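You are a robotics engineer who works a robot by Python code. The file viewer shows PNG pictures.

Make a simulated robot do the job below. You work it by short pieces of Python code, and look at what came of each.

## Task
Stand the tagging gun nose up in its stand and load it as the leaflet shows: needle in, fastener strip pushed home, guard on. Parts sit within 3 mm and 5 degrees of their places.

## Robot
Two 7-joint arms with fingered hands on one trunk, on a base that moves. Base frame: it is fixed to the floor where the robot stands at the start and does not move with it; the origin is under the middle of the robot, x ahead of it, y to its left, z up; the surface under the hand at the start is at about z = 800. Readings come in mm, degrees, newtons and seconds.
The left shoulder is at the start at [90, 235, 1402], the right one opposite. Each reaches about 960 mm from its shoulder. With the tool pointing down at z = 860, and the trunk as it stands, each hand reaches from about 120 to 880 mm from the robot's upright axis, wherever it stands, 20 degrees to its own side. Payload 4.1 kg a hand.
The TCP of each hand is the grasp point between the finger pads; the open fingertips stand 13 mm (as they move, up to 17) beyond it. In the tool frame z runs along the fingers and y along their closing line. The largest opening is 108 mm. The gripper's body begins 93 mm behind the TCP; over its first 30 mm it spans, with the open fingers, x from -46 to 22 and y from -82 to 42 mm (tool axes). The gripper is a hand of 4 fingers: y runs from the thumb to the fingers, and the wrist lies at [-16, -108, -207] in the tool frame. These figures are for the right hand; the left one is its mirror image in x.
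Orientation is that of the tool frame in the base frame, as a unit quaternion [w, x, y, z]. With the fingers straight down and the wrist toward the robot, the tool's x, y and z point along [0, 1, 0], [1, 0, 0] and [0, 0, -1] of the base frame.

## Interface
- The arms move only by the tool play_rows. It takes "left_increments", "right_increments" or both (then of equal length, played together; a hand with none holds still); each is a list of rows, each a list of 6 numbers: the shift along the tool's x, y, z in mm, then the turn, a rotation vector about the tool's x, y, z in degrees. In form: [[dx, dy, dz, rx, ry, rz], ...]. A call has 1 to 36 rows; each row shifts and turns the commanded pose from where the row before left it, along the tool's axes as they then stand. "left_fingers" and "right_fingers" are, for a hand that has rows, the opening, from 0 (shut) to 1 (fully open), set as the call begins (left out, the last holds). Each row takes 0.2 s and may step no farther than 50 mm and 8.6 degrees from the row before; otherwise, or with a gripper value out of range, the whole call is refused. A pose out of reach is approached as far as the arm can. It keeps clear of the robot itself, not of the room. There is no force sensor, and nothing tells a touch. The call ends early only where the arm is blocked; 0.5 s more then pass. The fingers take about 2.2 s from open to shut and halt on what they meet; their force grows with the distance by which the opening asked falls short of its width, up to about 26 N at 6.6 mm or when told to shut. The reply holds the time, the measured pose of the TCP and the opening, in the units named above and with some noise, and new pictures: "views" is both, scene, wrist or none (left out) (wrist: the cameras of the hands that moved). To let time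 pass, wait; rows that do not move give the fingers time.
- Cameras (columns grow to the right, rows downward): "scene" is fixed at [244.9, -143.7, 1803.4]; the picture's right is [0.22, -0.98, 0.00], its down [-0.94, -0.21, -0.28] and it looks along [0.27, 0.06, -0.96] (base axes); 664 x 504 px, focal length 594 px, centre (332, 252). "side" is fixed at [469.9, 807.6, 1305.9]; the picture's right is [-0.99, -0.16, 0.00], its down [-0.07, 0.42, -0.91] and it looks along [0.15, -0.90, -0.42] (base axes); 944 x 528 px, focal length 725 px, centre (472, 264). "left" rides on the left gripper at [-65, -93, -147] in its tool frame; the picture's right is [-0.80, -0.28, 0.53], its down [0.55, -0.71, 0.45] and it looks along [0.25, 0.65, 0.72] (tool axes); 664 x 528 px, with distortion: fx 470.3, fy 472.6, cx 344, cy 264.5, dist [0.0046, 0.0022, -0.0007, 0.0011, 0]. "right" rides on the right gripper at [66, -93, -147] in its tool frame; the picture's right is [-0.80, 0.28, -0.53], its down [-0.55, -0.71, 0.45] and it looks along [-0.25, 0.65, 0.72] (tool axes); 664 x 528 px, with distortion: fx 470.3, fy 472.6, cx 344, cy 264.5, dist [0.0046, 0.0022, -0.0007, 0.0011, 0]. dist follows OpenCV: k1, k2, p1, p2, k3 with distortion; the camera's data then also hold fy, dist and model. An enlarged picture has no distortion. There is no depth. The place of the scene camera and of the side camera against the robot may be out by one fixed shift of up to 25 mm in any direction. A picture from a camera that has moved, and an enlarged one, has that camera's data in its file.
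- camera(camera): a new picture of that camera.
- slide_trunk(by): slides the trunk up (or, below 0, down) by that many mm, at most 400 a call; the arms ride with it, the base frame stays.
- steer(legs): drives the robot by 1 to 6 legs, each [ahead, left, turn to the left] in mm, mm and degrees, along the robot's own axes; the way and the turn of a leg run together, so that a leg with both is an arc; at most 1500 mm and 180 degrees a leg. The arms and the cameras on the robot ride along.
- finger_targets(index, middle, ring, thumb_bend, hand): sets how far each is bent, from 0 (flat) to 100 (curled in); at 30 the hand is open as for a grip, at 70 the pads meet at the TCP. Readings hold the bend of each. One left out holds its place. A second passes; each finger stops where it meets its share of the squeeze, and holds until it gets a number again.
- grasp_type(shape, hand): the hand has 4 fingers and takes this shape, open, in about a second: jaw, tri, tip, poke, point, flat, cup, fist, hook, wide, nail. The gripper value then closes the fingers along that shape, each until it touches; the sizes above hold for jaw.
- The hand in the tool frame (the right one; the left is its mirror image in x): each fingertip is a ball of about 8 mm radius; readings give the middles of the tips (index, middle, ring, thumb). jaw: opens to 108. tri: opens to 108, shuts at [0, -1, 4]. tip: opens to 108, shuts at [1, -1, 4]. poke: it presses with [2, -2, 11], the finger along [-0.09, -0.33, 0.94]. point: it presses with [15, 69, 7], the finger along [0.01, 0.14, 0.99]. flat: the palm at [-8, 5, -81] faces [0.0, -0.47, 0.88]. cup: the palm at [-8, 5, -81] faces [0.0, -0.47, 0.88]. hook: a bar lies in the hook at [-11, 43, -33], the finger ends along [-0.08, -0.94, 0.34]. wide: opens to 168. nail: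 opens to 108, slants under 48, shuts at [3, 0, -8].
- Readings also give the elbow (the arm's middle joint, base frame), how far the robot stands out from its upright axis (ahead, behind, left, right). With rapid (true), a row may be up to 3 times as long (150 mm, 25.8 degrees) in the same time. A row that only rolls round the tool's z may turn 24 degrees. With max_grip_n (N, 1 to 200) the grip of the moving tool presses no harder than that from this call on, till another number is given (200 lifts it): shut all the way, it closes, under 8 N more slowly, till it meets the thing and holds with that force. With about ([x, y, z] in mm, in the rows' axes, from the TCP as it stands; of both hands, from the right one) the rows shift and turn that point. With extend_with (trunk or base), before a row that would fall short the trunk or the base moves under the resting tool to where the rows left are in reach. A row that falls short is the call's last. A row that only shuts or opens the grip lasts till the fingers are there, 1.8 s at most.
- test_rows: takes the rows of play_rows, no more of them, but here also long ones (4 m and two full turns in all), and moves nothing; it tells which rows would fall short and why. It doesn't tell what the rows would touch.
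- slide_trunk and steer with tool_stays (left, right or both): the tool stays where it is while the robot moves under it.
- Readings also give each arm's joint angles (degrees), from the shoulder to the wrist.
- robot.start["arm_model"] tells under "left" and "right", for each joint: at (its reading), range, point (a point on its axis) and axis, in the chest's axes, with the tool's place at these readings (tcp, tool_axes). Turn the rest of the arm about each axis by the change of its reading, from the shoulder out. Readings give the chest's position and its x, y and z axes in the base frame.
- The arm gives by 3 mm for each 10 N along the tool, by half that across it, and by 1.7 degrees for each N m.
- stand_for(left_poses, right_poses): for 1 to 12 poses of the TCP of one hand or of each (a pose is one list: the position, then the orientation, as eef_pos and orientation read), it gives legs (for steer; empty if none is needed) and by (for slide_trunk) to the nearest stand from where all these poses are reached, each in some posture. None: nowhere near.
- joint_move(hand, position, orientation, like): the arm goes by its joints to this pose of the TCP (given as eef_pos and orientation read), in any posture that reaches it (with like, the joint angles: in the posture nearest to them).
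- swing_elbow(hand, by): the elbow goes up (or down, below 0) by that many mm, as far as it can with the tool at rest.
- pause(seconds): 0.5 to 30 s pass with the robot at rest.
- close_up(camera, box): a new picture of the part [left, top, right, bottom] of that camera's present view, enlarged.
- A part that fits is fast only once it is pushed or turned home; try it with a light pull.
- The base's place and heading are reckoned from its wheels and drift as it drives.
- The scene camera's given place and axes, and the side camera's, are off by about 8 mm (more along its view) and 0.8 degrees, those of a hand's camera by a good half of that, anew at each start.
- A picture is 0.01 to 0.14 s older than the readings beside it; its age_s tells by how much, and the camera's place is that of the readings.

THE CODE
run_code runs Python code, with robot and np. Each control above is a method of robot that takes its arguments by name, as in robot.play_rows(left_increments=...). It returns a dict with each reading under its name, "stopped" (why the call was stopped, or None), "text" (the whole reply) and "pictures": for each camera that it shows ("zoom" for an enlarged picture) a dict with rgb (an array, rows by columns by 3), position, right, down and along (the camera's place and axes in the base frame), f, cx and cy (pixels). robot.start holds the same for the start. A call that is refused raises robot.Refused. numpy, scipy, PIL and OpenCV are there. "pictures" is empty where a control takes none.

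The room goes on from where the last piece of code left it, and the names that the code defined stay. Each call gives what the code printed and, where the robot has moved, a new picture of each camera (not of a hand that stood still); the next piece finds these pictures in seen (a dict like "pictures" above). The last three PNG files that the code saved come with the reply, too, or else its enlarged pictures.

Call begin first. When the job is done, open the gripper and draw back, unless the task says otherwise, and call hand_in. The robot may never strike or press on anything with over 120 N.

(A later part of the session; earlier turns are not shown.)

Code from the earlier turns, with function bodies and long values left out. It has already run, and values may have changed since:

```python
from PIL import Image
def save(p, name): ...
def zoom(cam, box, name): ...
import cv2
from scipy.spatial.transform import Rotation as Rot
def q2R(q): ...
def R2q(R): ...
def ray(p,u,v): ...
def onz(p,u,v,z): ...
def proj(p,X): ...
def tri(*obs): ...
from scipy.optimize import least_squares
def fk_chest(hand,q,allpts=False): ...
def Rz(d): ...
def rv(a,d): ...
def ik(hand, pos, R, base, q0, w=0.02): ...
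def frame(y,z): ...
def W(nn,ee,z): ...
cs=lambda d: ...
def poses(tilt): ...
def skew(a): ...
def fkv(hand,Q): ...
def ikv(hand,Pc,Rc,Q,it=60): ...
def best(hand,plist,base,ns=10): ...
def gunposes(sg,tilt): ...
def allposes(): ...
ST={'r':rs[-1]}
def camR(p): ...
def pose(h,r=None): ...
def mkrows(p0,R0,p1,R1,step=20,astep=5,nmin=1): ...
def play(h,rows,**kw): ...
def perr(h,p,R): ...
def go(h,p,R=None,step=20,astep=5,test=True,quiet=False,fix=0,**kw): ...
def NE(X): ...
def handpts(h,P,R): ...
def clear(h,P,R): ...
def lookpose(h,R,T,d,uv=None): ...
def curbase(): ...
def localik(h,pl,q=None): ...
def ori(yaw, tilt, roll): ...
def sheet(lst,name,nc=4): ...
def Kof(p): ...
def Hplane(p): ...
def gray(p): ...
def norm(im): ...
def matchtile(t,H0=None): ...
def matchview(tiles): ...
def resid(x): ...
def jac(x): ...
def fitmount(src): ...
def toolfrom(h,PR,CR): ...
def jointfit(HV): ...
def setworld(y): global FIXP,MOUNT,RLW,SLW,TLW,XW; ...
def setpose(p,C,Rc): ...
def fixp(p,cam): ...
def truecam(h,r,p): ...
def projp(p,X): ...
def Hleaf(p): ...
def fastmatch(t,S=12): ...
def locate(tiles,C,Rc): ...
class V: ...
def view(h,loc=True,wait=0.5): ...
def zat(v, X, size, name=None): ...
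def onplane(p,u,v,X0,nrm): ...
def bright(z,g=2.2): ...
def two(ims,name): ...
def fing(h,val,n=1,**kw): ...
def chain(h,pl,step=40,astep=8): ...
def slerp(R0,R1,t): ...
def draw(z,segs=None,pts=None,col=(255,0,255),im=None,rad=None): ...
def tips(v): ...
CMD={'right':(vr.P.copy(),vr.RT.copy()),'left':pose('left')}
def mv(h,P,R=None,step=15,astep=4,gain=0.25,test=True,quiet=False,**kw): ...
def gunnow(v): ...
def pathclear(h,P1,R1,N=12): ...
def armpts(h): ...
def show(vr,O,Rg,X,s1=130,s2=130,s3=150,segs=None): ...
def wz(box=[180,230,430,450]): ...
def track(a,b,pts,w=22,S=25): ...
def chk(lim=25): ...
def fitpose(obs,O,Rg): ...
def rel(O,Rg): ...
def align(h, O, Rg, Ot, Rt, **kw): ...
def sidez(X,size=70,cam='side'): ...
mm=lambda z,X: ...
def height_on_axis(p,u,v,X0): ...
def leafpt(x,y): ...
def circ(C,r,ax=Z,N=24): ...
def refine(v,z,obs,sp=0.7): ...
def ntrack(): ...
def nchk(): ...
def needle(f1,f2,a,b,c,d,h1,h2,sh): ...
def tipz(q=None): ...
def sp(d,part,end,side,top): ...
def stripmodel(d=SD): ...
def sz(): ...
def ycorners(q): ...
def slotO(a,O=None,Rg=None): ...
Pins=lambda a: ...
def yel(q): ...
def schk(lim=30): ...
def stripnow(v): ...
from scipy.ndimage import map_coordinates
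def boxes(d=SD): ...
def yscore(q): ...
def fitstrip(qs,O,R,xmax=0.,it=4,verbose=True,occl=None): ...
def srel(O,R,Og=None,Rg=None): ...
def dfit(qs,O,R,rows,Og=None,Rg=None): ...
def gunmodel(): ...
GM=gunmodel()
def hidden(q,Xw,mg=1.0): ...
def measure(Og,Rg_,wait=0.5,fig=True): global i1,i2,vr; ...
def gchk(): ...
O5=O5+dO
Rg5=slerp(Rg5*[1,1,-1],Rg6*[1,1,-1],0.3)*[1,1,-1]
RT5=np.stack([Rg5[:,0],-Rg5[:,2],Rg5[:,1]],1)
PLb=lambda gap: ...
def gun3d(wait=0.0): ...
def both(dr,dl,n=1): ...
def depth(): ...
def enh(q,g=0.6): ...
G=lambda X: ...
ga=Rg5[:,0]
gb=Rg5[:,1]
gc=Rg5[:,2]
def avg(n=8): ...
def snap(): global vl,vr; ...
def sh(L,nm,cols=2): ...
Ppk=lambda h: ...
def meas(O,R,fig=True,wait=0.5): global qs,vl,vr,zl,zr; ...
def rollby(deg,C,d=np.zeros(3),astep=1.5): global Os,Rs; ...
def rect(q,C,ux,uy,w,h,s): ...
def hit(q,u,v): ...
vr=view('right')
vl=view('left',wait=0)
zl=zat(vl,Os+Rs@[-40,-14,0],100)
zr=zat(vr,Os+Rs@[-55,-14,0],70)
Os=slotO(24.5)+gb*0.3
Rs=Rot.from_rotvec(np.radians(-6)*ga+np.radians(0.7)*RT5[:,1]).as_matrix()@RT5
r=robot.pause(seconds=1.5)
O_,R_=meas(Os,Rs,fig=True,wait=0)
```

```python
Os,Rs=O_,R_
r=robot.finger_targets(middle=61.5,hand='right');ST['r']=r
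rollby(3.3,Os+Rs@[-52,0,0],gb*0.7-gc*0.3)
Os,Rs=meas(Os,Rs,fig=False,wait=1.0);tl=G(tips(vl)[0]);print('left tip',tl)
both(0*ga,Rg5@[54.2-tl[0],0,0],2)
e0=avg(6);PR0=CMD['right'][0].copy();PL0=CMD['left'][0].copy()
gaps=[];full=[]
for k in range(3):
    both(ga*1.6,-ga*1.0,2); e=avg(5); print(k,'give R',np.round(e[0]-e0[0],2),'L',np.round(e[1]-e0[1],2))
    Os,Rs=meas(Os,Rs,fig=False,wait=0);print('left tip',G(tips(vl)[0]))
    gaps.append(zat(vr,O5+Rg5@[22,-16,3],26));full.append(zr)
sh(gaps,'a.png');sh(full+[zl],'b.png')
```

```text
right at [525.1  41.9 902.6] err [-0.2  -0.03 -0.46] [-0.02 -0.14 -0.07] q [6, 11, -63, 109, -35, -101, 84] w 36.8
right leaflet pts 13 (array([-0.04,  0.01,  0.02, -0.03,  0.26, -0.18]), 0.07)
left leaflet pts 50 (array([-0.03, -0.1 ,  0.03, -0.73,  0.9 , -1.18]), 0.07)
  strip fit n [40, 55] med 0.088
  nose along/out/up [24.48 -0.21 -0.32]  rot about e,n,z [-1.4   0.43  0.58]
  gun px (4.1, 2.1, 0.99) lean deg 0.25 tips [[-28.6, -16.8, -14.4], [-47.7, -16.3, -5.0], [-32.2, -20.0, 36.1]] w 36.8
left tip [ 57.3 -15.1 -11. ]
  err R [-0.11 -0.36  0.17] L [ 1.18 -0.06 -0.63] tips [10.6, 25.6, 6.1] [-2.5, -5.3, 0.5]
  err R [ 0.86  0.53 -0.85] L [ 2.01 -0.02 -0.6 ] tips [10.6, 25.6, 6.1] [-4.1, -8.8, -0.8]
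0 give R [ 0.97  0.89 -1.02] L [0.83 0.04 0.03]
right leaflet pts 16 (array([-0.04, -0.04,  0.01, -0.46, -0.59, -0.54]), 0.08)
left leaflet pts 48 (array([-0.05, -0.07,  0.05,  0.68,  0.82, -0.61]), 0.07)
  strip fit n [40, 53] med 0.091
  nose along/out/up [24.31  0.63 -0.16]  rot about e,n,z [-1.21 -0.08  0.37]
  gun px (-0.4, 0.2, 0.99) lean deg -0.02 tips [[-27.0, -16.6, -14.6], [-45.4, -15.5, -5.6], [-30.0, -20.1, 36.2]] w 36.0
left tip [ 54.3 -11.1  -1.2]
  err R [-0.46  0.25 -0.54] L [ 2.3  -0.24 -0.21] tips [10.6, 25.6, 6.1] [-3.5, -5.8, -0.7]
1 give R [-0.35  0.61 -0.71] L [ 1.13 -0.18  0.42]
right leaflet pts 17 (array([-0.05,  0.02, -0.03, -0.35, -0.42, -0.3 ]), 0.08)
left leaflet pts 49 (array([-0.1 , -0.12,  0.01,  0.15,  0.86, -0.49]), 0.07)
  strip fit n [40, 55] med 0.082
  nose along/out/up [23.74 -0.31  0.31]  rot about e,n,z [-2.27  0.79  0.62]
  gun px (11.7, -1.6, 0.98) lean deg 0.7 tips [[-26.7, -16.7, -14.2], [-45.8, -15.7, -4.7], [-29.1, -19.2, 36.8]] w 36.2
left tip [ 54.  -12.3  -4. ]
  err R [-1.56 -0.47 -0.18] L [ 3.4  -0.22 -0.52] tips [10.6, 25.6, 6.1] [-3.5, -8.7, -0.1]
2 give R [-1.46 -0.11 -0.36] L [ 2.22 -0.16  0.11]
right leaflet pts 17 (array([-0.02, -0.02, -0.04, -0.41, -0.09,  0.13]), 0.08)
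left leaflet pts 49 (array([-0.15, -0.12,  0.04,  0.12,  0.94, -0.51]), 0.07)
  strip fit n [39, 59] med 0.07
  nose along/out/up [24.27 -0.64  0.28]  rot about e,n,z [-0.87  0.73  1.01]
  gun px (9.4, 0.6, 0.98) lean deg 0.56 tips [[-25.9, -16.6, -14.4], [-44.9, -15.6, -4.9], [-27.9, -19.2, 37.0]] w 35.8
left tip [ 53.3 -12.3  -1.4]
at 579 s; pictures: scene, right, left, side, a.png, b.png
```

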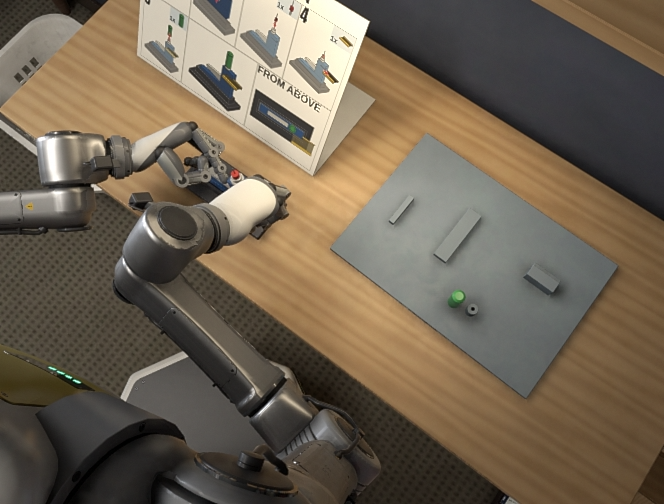

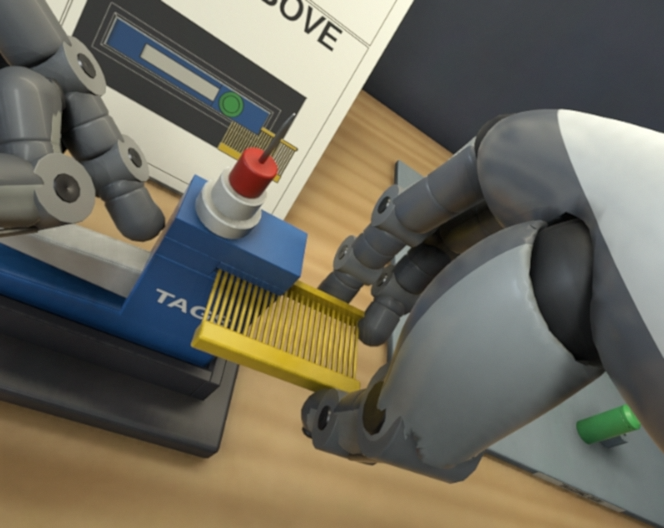

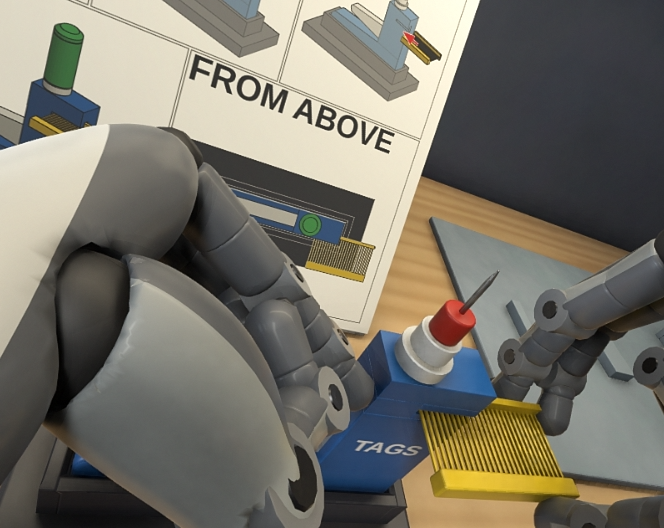

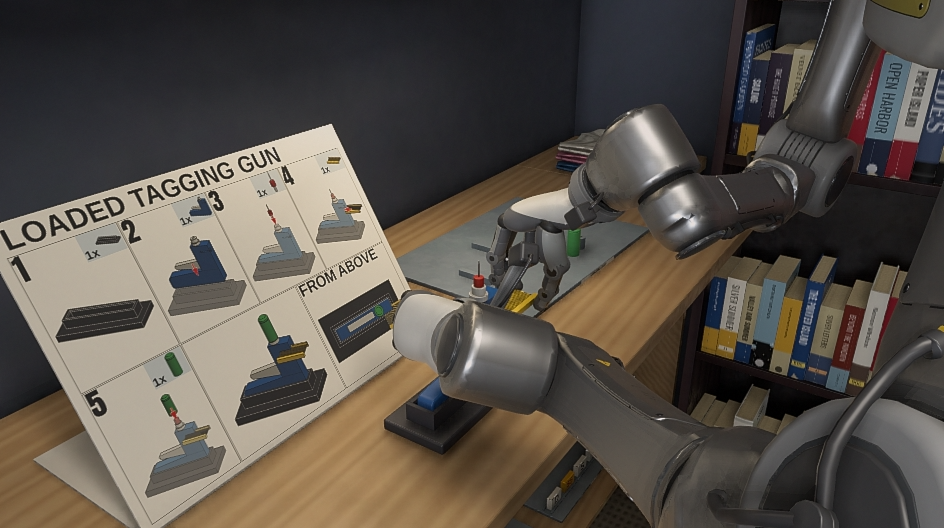

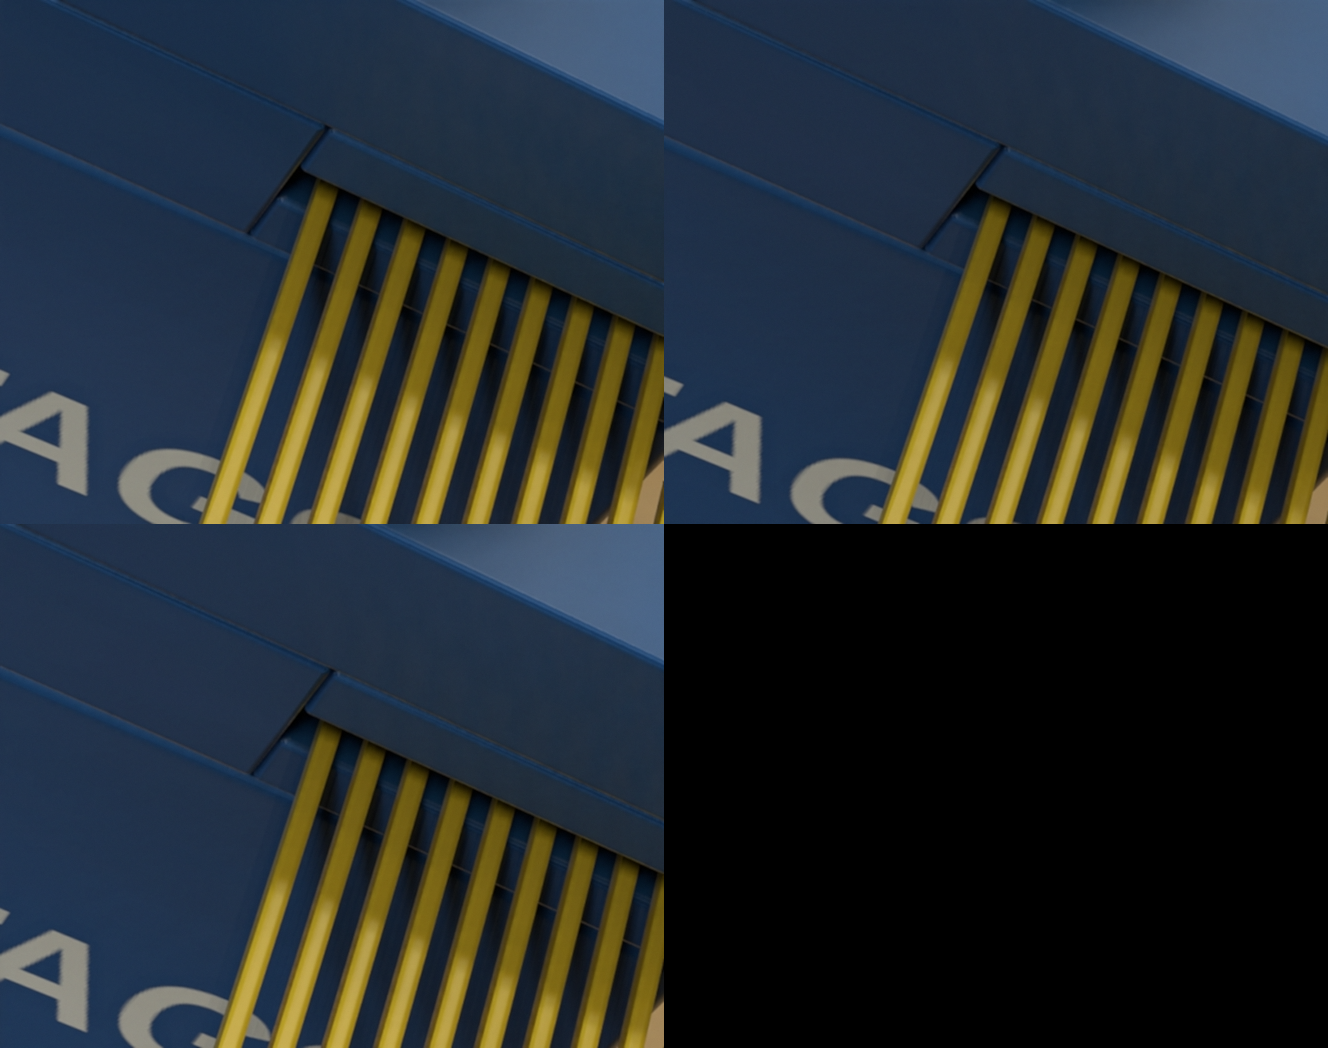

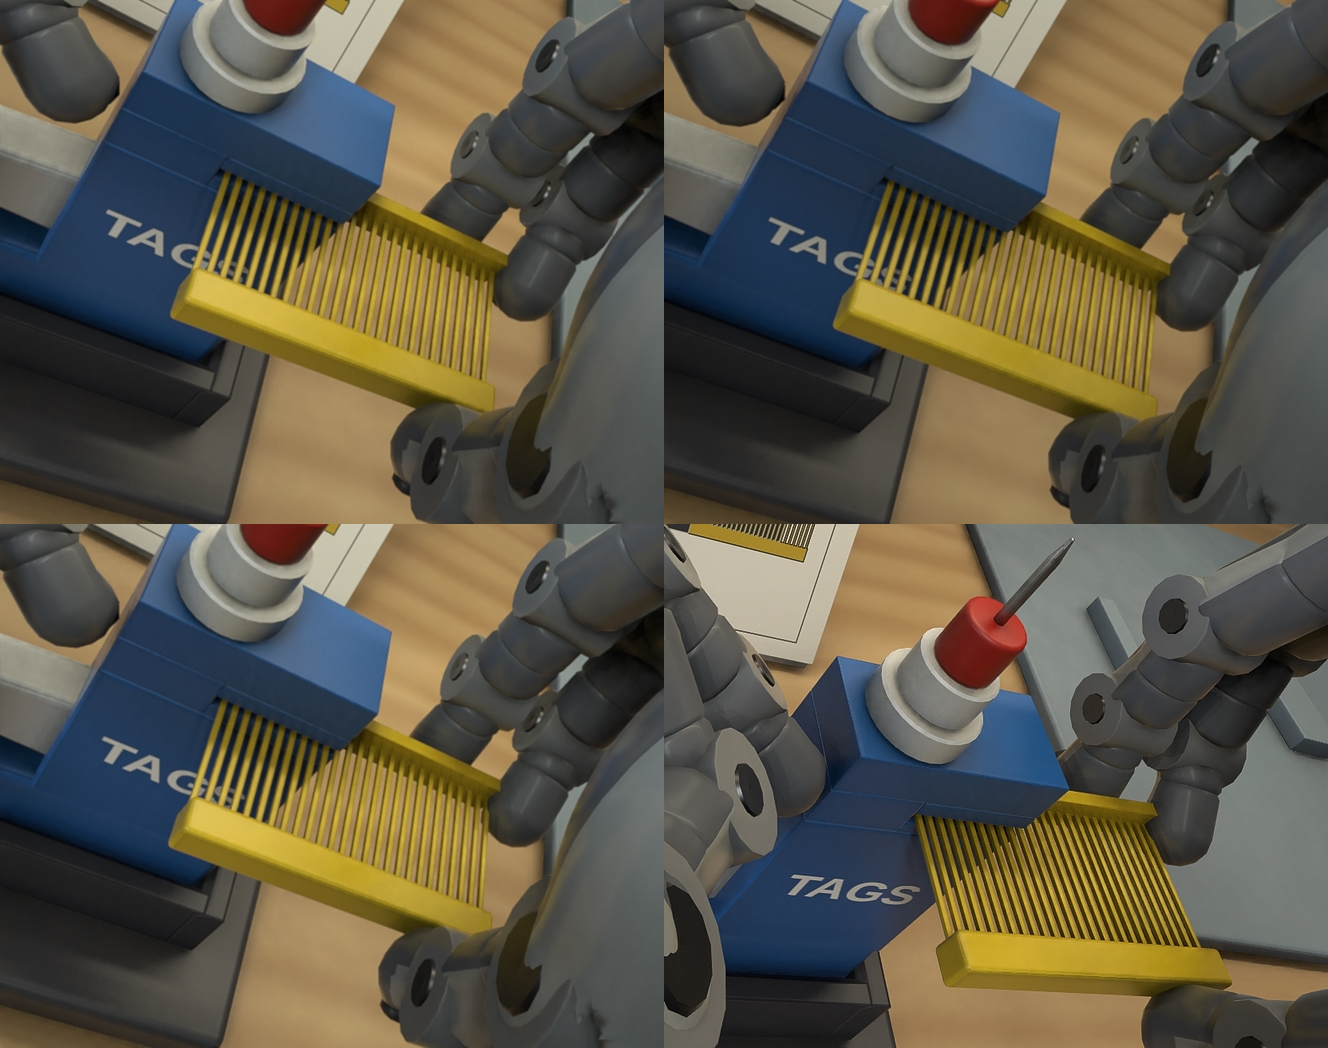

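```python
both(-ga*2.2,ga*6.5,4)
r=robot.finger_targets(index=68,hand='left');r=robot.pause(seconds=1.5);ST['r']=r;print(r['left_bend'],r['left_fingertips'])
Os,Rs=meas(Os,Rs,fig=True,wait=0);tl=G(tips(vl)[0]);print('left tip',tl)
```

```text
[68.0, 93.0, 95.0, 100.0] [[-8.9, 10.5, 4.0], [10.5, -4.8, -50.5], [27.6, -7.3, -60.3], [-5.6, -2.8, -44.4]]
right leaflet pts 14 (array([ 0.02, -0.09,  0.03,  0.01,  0.2 ,  0.12]), 0.07)
left leaflet pts 47 (array([-0.02, -0.14,  0.1 ,  0.85,  1.01, -0.13]), 0.07)
  strip fit n [40, 48] med 0.056
  nose along/out/up [24.07 -1.62 -0.81]  rot about e,n,z [-1.17 -0.04  2.22]
  gun px (9.0, 4.1, 0.99) lean deg 0.54 tips [[-26.8, -17.1, -14.7], [-45.9, -16.1, -5.2], [-29.0, -19.7, 36.7]] w 35.8
left tip [ 55.5 -10.3 -21.3]
at 583 s; pictures: scene, left, side, a.png, b.png
```

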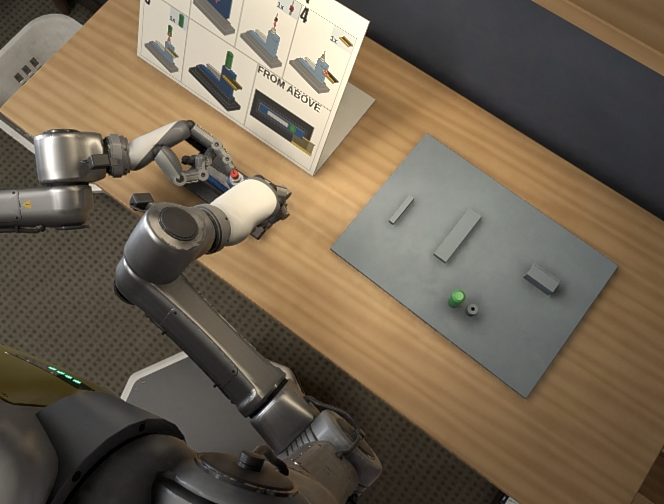

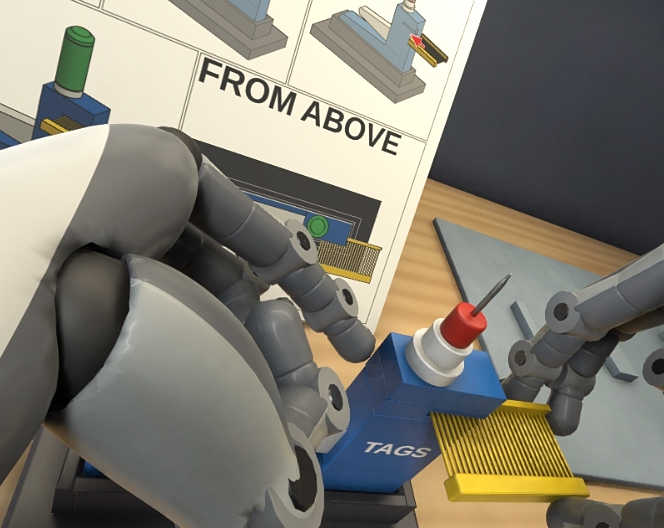

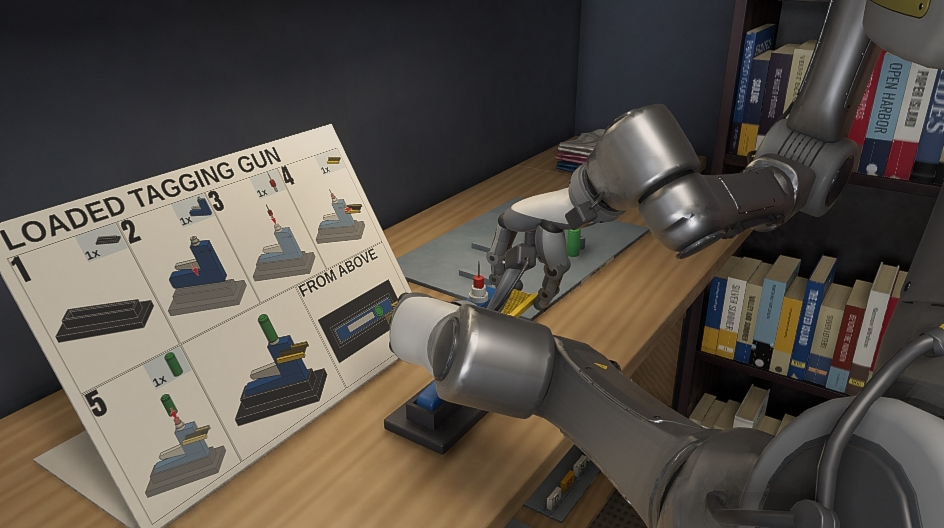

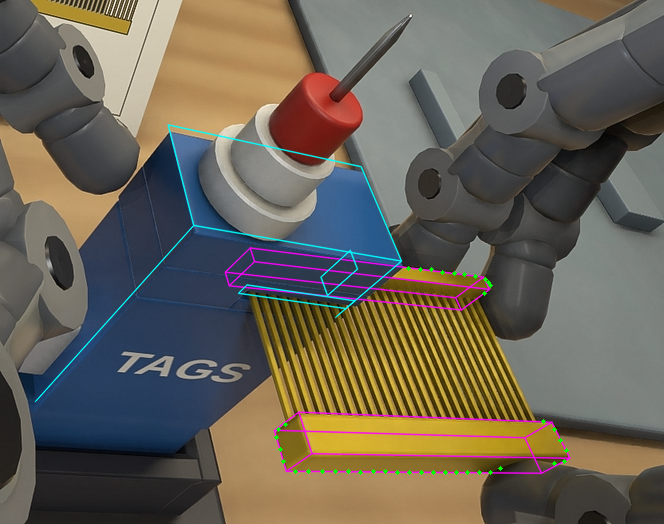

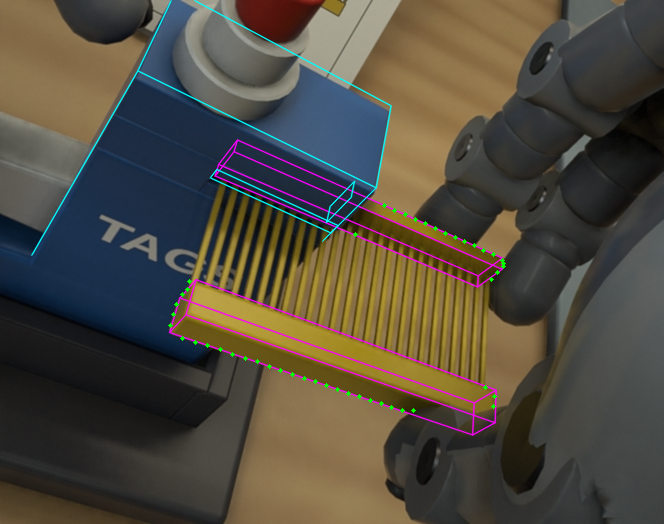

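```python
both(0*ga,Rg5@[2,0,0],1)
both(-gc*0.6,Rg5@[0,-5.5,12.8],4)
Os,Rs=meas(Os,Rs,fig=False,wait=0.5);tl=G(tips(vl)[0]);print('left tip',tl)
both(0*ga,Rg5@[53.6-tl[0],-16-tl[1],-8-tl[2]],2)
e0=avg(6);PR0=CMD['right'][0].copy();PL0=CMD['left'][0].copy()
gaps=[];full=[]
for k in range(4):
    both(ga*1.7,-ga*2.0,2); e=avg(4); print(k,'give R',np.round(e[0]-e0[0],2),'L',np.round(e[1]-e0[1],2))
    Os,Rs=meas(Os,Rs,fig=False,wait=0);tl=G(tips(vl)[0]);print('left tip',tl)
    gaps.append(zat(vr,O5+Rg5@[22,-16,3],26));full.append(zr)
    if abs(tl[2]+9)>6 or abs(e[0][0]-e0[0][0])>4.5: break
sh(gaps,'a.png');sh(full,'b.png');save(zl,'c.png')
```

```text
right leaflet pts 16 (array([-0.01, -0.08,  0.03,  0.08,  0.18,  0.12]), 0.08)
left leaflet pts 49 (array([-0.05, -0.13,  0.05, -0.2 ,  0.57, -0.48]), 0.07)
  strip fit n [39, 51] med 0.081
  nose along/out/up [24.15 -1.61 -0.64]  rot about e,n,z [-1.13 -0.17  2.07]
  gun px (9.0, 4.2, 0.99) lean deg 0.54 tips [[-26.8, -17.0, -14.7], [-45.9, -16.0, -5.3], [-29.0, -19.6, 36.7]] w 35.8
left tip [ 57.7 -15.4  -9.1]
  err R [ 0.98 -2.26 -1.24] L [ 2.59 -0.51 -1.37] tips [10.6, 25.6, 6.1] [-8.3, 8.8, 3.3]
  err R [-0.99 -0.47 -0.59] L [ 5.15 -0.29 -1.78] tips [10.4, 25.9, 6.5] [-7.6, 10.2, 5.5]
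0 give R [-1.98  1.79  0.65] L [ 2.55  0.21 -0.41]
right leaflet pts 17 (array([-0.03,  0.02, -0.01, -0.2 , -0.11, -0.74]), 0.06)
left leaflet pts 50 (array([-0.07, -0.15, -0.05, -0.26,  0.08, -0.56]), 0.07)
  strip fit n [37, 48] med 0.043
  nose along/out/up [24.29 -1.59 -0.26]  rot about e,n,z [0.55 0.4  3.12]
  gun px (9.1, 0.8, 0.99) lean deg 0.54 tips [[-26.0, -17.0, -15.6], [-44.8, -15.6, -5.8], [-27.9, -20.2, 34.2]] w 35.5
left tip [ 53.9 -17.1  -8.3]
  err R [-2.63 -0.78 -0.62] L [ 6.02  1.81 -2.08] tips [10.4, 25.9, 6.5] [-7.6, 10.2, 5.5]
1 give R [-3.61  1.49  0.63] L [ 3.42  2.31 -0.71]
right leaflet pts 16 (array([ 0.03, -0.02, -0.04,  0.08,  0.04, -0.64]), 0.07)
left leaflet pts 51 (array([-0.11, -0.09,  0.07, -0.28,  1.29, -1.3 ]), 0.07)
  strip fit n [37, 45] med 0.07
  nose along/out/up [23.47 -1.43 -0.28]  rot about e,n,z [0.75 0.97 3.34]
  gun px (12.8, -3.8, 0.97) lean deg 0.77 tips [[-26.2, -17.3, -15.7], [-45.0, -15.9, -5.9], [-28.0, -20.5, 34.0]] w 35.6
left tip [ 53.1 -16.7  -7.9]
  err R [-3.39 -0.95 -0.99] L [ 7.21  2.16 -1.87] tips [10.4, 25.9, 6.5] [-7.6, 10.2, 5.5]
2 give R [-4.37  1.31  0.26] L [ 4.62  2.67 -0.5 ]
right leaflet pts 15 (array([-0.06, -0.03, -0.04,  0.72, -0.43,  0.19]), 0.08)
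left leaflet pts 51 (array([-0.09, -0.1 ,  0.03,  0.37,  0.44, -1.09]), 0.07)
  strip fit n [36, 46] med 0.054
  nose along/out/up [23.42 -1.69  0.13]  rot about e,n,z [1.58 1.75 3.68]
  gun px (15.0, -6.9, 0.97) lean deg 0.9 tips [[-24.8, -17.7, -15.3], [-45.5, -15.7, -5.4], [-26.8, -20.1, 34.5]] w 36.1
left tip [ 52.5 -16.3  -8.3]
  err R [-4.01 -1.4  -0.22] L [ 8.86  0.41 -1.64] tips [11.9, 26.7, 6.9] [-7.6, 10.2, 5.5]
3 give R [-4.99  0.86  1.02] L [ 6.26  0.92 -0.27]
right leaflet pts 18 (array([-0.02, -0.08, -0.09,  0.02, -0.36, -0.15]), 0.07)
left leaflet pts 51 (array([-0.07, -0.18,  0.03,  0.47,  0.4 , -0.48]), 0.07)
  strip fit n [36, 48] med 0.066
  nose along/out/up [21.76 -1.33  0.06]  rot about e,n,z [1.18 2.85 3.89]
  gun px (22.0, -15.9, 0.96) lean deg 1.32 tips [[-22.3, -18.0, -16.3], [-47.0, -15.4, -4.3], [-25.4, -20.7, 36.5]] w 37.2
left tip [ 51.2 -15.8  -8.4]
at 601 s; pictures: scene, right, left, side, a.png, b.png, c.png
```

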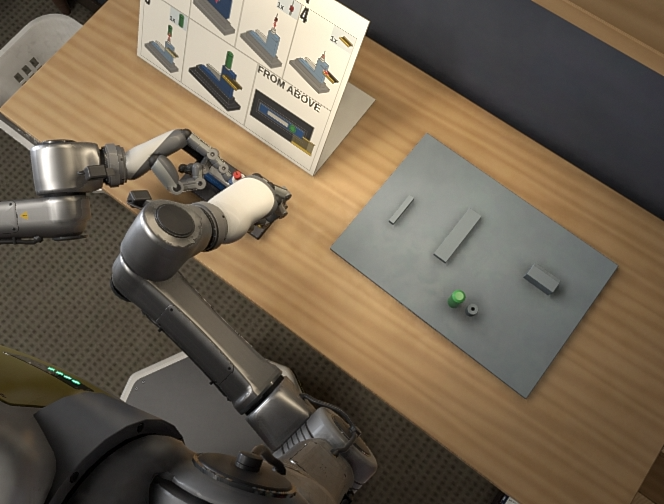

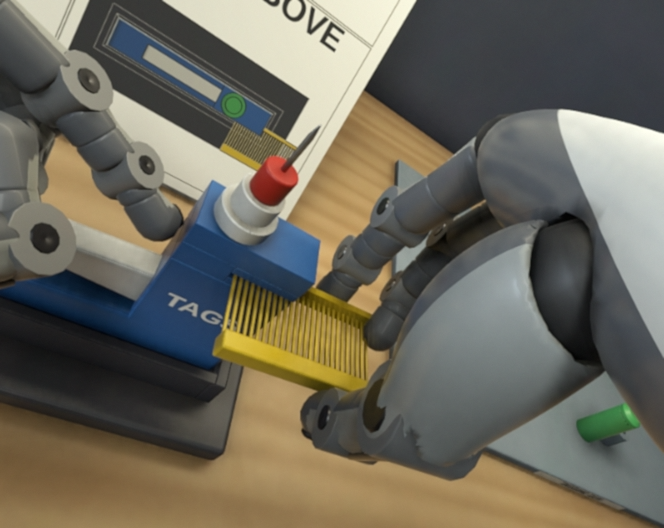

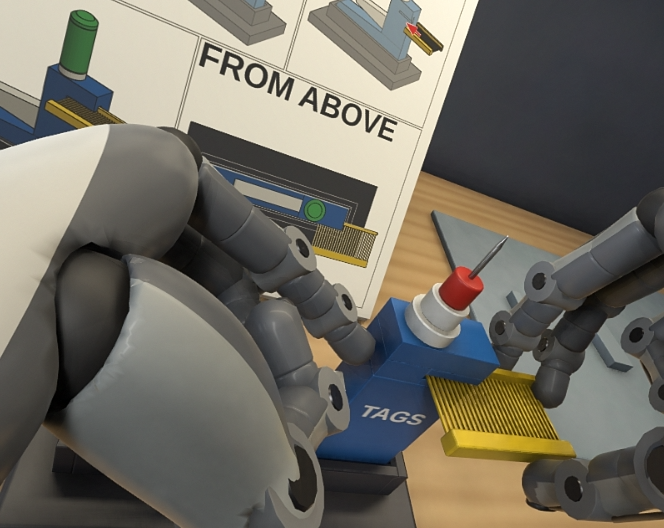

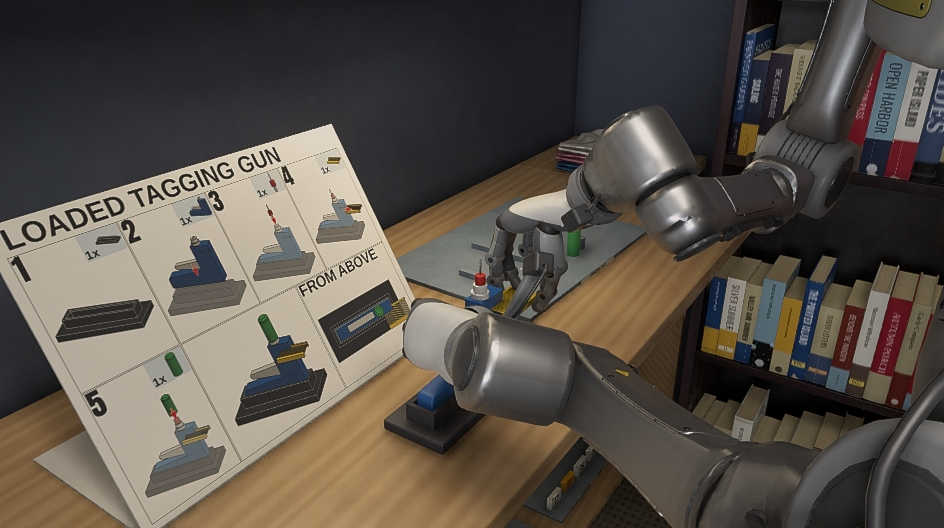

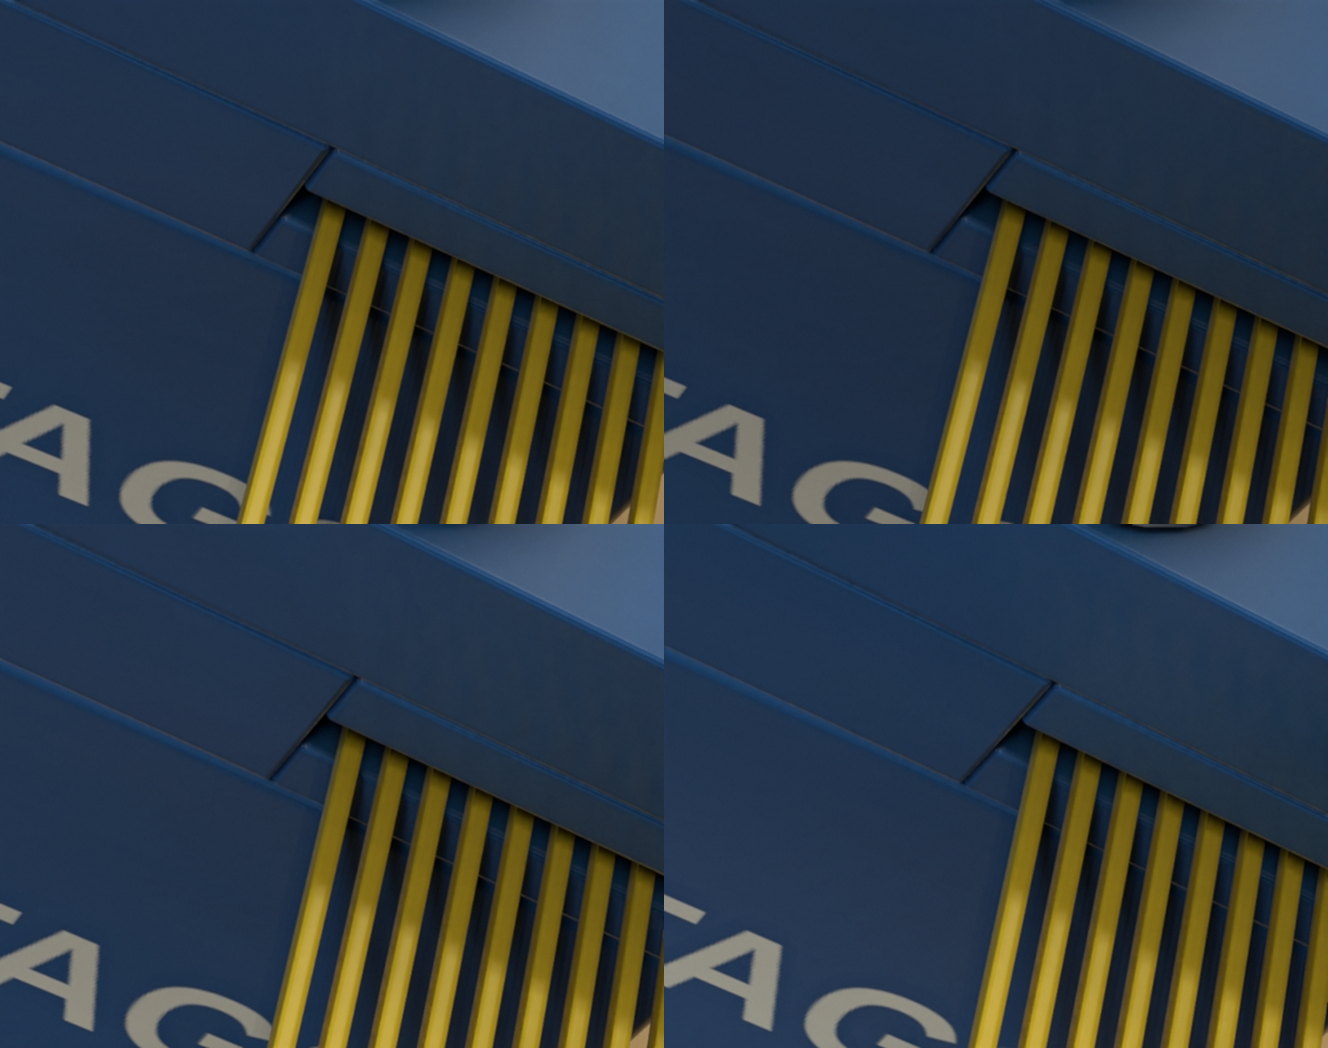

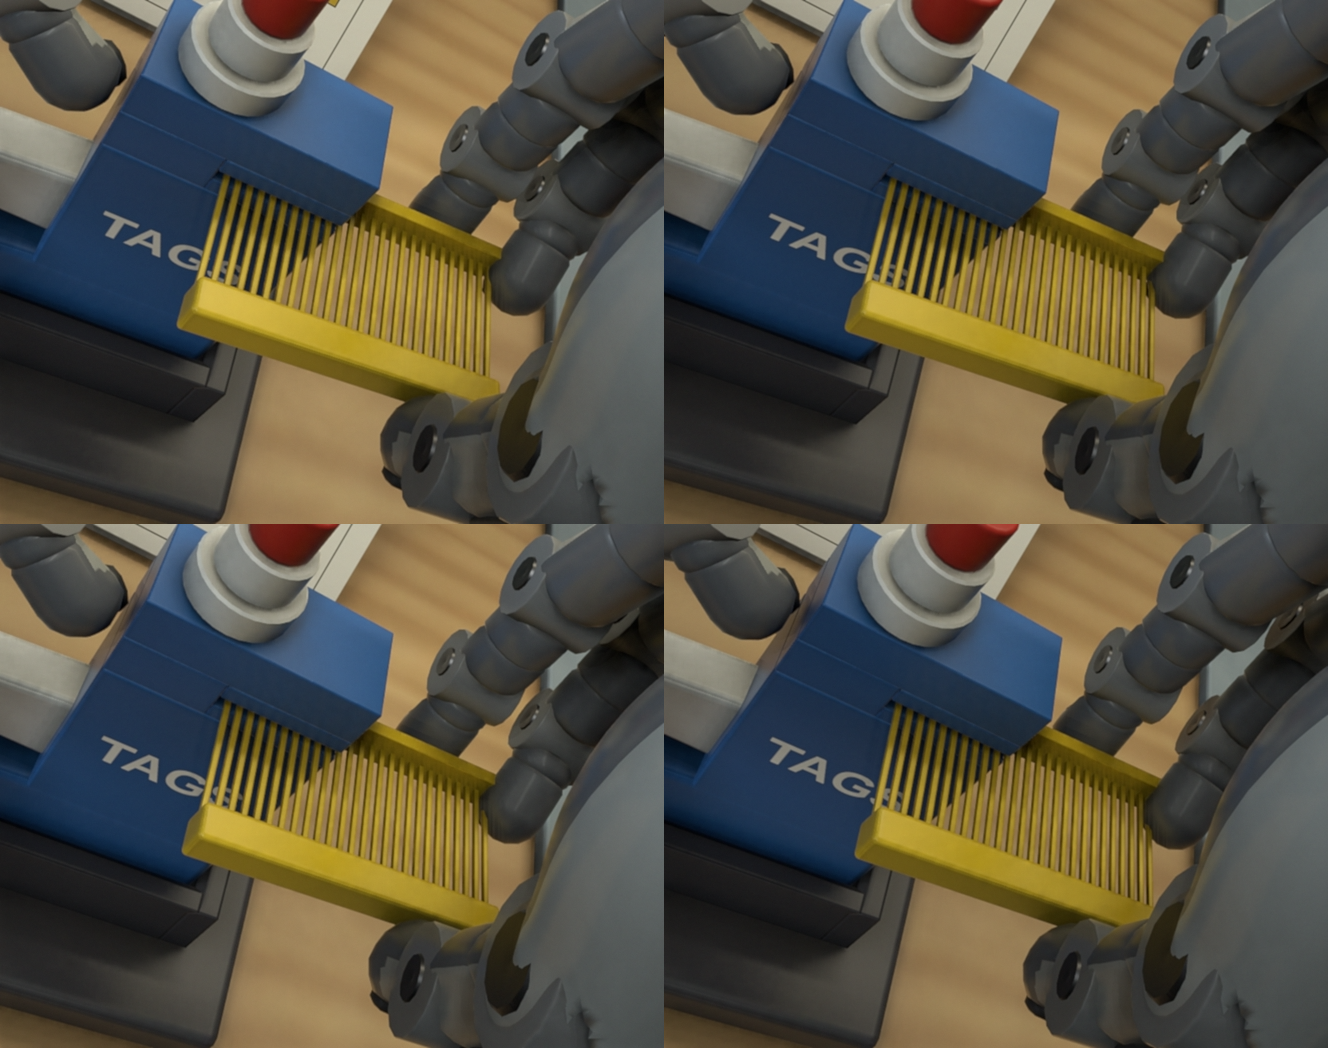

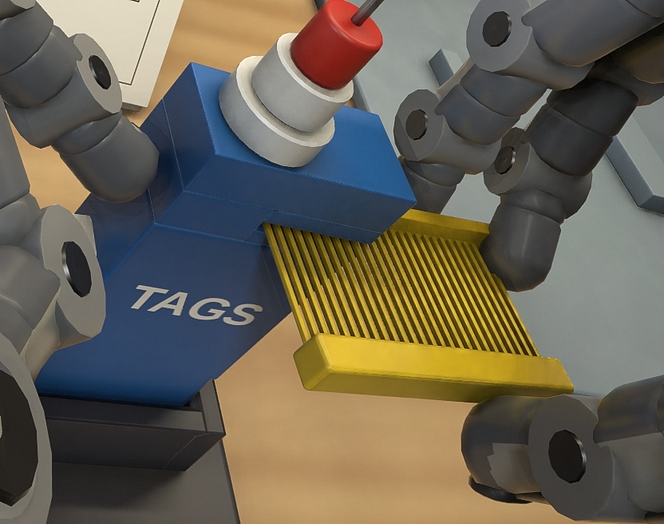

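```python
print((CMD['right'][0]-PR0)@Rg5,(CMD['left'][0]-PL0)@Rg5)
both(-ga*3.0,ga*5.0,4)
r=robot.finger_targets(index=50,thumb_bend=51,hand='right');ST['r']=r
e=avg(4);print('give R',np.round(e[0]-e0[0],2),'L',np.round(e[1]-e0[1],2))
O_,R_=meas(Os,Rs,fig=False,wait=0);f0=zr;f1=zl
both(-ga*6.0,ga*5.0,5)
O_,R_=meas(O_,R_,fig=True,wait=1)
sh([f0,f1],'c.png')
```

```text
[ 6.8 -0.   0. ] [-8.  0.  0.]
  err R [-1.2   0.3  -0.78] L [ 4.27 -0.58 -0.54] tips [12.2, 30.2, 7.1] [-8.0, 10.5, 5.8]
give R [-2.18  2.56  0.46] L [ 1.67 -0.08  0.83]
right leaflet pts 17 (array([-0.  , -0.05,  0.03,  0.24,  0.7 , -0.1 ]), 0.06)
left leaflet pts 47 (array([-0.12, -0.16,  0.05,  0.83,  0.09, -0.34]), 0.07)
  strip fit n [43, 66] med 0.07
  nose along/out/up [21.86 -1.02 -0.  ]  rot about e,n,z [0.69 2.5  3.52]
  gun px (19.0, -13.2, 0.96) lean deg 1.14 tips [[-22.8, -17.0, -19.7], [-45.4, -14.9, -3.7], [-26.2, -20.0, 43.7]] w 48.9
right leaflet pts 15 (array([-0.04,  0.02,  0.07,  0.5 , -0.63, -1.22]), 0.09)
left leaflet pts 50 (array([-0.04, -0.16,  0.11,  0.49,  0.43, -0.56]), 0.08)
  strip fit n [45, 63] med 0.081
  nose along/out/up [23.27 -0.06  0.19]  rot about e,n,z [-8.04  0.77  0.21]
  gun px (5.0, 0.4, 0.99) lean deg 0.3 tips [[-31.4, -13.4, -24.0], [-51.4, -15.3, -4.4], [-31.6, -20.2, 44.3]] w 54.1
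at 608 s; pictures: scene, right, left, side, a.png, b.png, c.png
```

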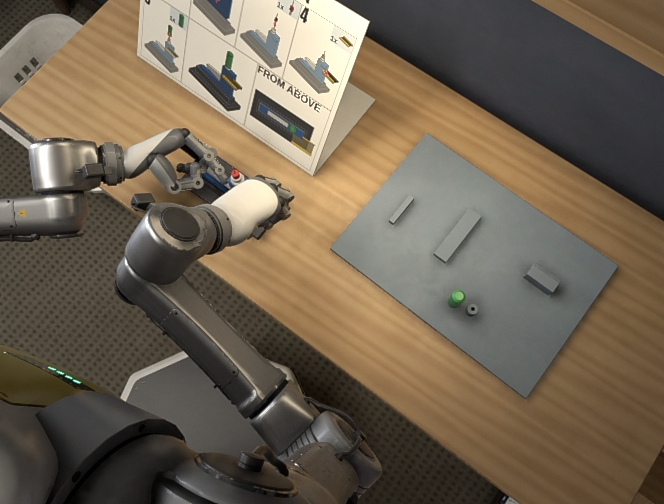

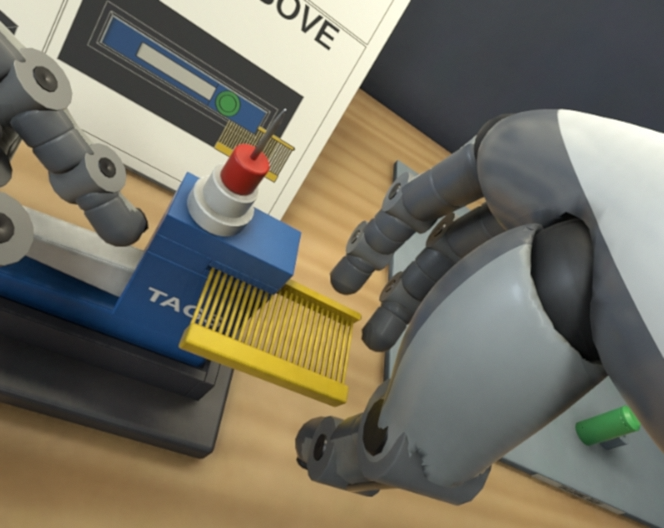

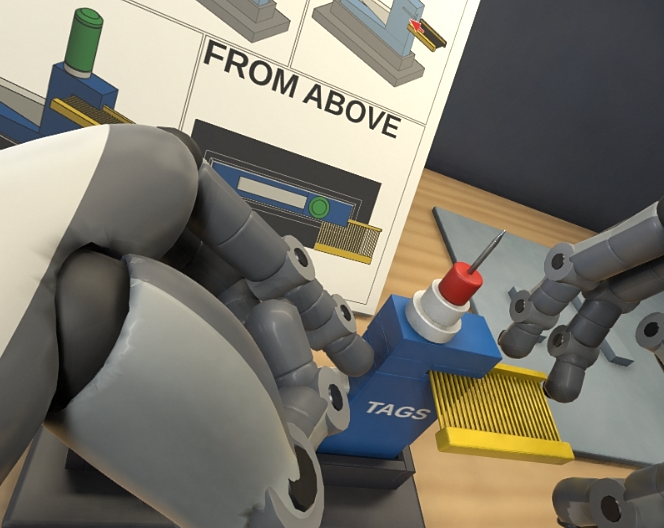

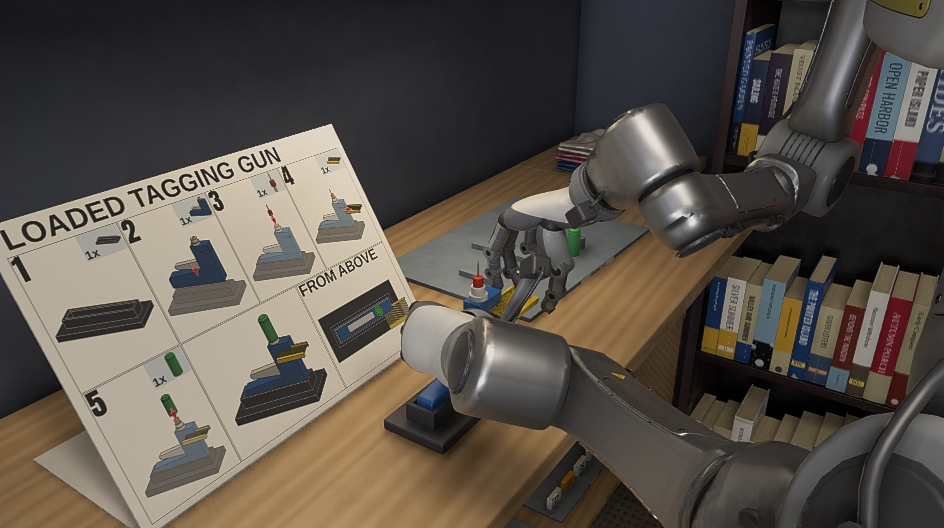

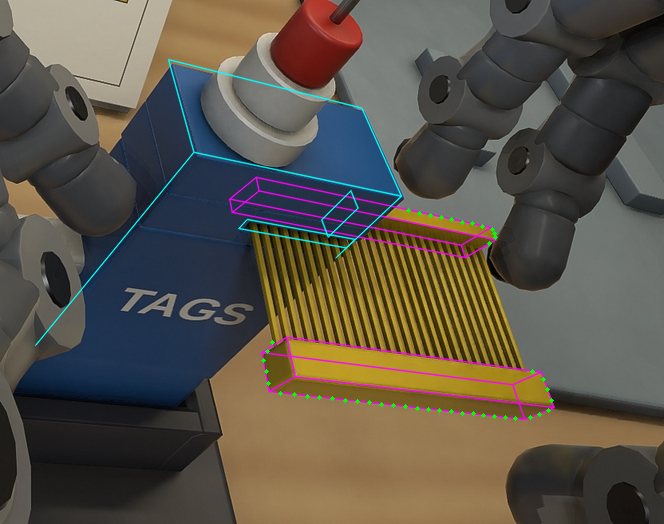

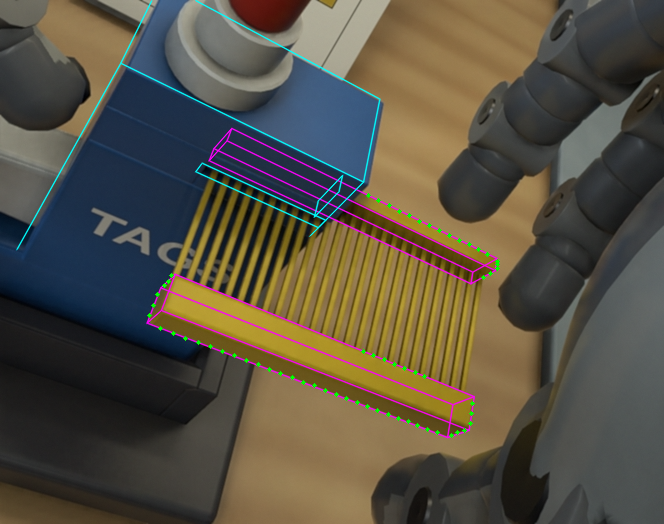

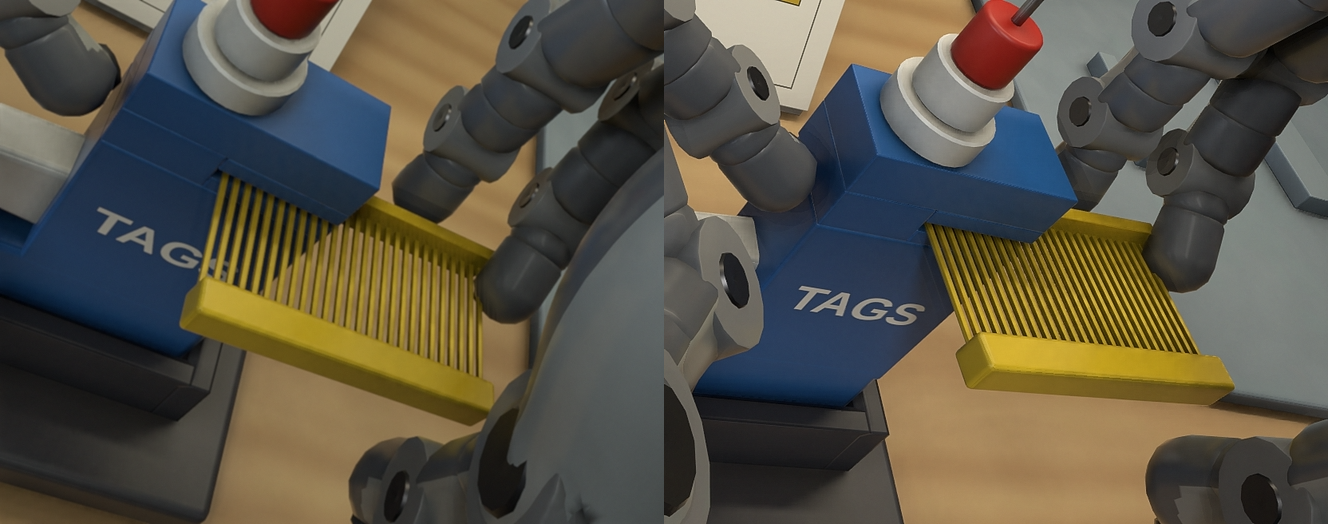

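```python
Os,Rs=O_,R_
GE=[([0,0,0],[45.7,0,0]),([45.7,0,0],[45.7,0,-21.8]),([0,0,-21.8],[0,0,0]),([0,0,-21.8],[14,0,-21.8]),([40,0,-21.8],[45.7,0,-21.8]),([0,0,0],[0,-14,0]),([45.7,0,0],[45.7,-60,0])]
def fitgun(qs,O,R,it=4):
    Ls=[cv2.GaussianBlur(np.log(q['rgb'].astype(np.float32)+12),(0,0),1.0) for q in qs]
    for k in range(it):
        S=[8,6,4,3][k];rows=[]
        for qi,q in enumerate(qs):
            for A,B in GE:
                A=np.array(A,float);B=np.array(B,float);a,b=projp(q,O+np.array([A,B])@R.T);Ln=np.linalg.norm(b-a)
                nr=np.array([b[1]-a[1],a[0]-b[0]])/Ln
                for t in np.linspace(0.1,0.9,max(3,int(Ln/12))):
                    X=A+t*(B-A);p=projp(q,O+R@X)[0]
                    if not(12<p[0]<q['rgb'].shape[1]-12 and 12<p[1]<q['rgb'].shape[0]-12): continue
                    ss=np.arange(-S-2,S+2.01,0.5)
                    pr=np.stack([map_coordinates(Ls[qi][...,c],[p[1]-0.5+ss*nr[1],p[0]-0.5+ss*nr[0]],order=1) for c in range(3)],1)
                    g=np.linalg.norm(np.gradient(pr,axis=0),axis=1);j=np.argmax(g[3:-3])+3
                    if g[j]<0.015: continue
                    w=g[j-3:j+4]**2;rows.append((qi,X,p+(ss[j-3:j+4]@w/w.sum())*nr,nr))
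        def f(y):
            Rr=Rot.from_rotvec(np.radians(y[:3])).as_matrix()@R;out=[]
            for qi,q in enumerate(qs):
                rr=[r for r in rows if r[0]==qi]
                if rr: out.append(((projp(q,O+y[3:]+np.array([r[1] for r in rr])@Rr.T)-np.array([r[2] for r in rr]))*np.array([r[3] for r in rr])).sum(1)*mm(q,O))
            return np.r_[np.concatenate(out),y*0.05]
        s=least_squares(f,np.zeros(6),loss='cauchy',f_scale=0.15);R=Rot.from_rotvec(np.radians(s.x[:3])).as_matrix()@R;O=O+s.x[3:]
    print('  gun fit n',len(rows),'med',round(float(np.median(np.abs(s.fun))),3),'slot shift',np.round((slotO(12,O,R)-slotO(12))@Rg5,2),'rot a,b,c',np.round(np.degrees(Rot.from_matrix(R@Rg5.T).as_rotvec())@Rg5,2))
    return O,R
both(-ga*3,ga*1.5,2)
fing('right',0.5,max_grip_n=5)
vr=view('right',wait=1.5);vl=view('left',wait=0);print(ST['r']['right_fingertips'],ST['r']['right_bend'])
Xg=O5+Rg5@[20,-15,-5];qs=[zat(vl,Xg,90),zat(vr,Xg,90)]
O6,Rg6=fitgun(qs,O5-ga*0.8,Rg5)
for q,nm in zip(qs,('a.png','b.png')): Image.fromarray(draw(q,O6+GM@Rg6.T,col=(0,255,255))).save(nm)
```

```text
open 0.5 53.6 [50.0, 50.0, 95.0, 50.0] [[10.2, 34.6, 4.7], [-9.6, 35.0, 5.4], [-26.8, -7.7, -59.9], [-2.4, -35.4, 3.4]]
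right leaflet pts 15 (array([ 0.01,  0.01, -0.01, -0.41, -0.09, -0.62]), 0.09)
left leaflet pts 50 (array([-0.07, -0.15,  0.07,  0.87, -0.19, -1.01]), 0.08)
[[10.2, 34.6, 4.7], [-9.6, 35.0, 5.4], [-26.8, -7.7, -59.9], [-2.4, -35.4, 3.4]] [50.0, 50.0, 95.0, 50.0]
  gun fit n 136 med 0.062 slot shift [-0.88 -0.27  0.35] rot a,b,c [ 0.53 -0.06  0.18]
at 611 s; pictures: scene, side, a.png, b.png
```

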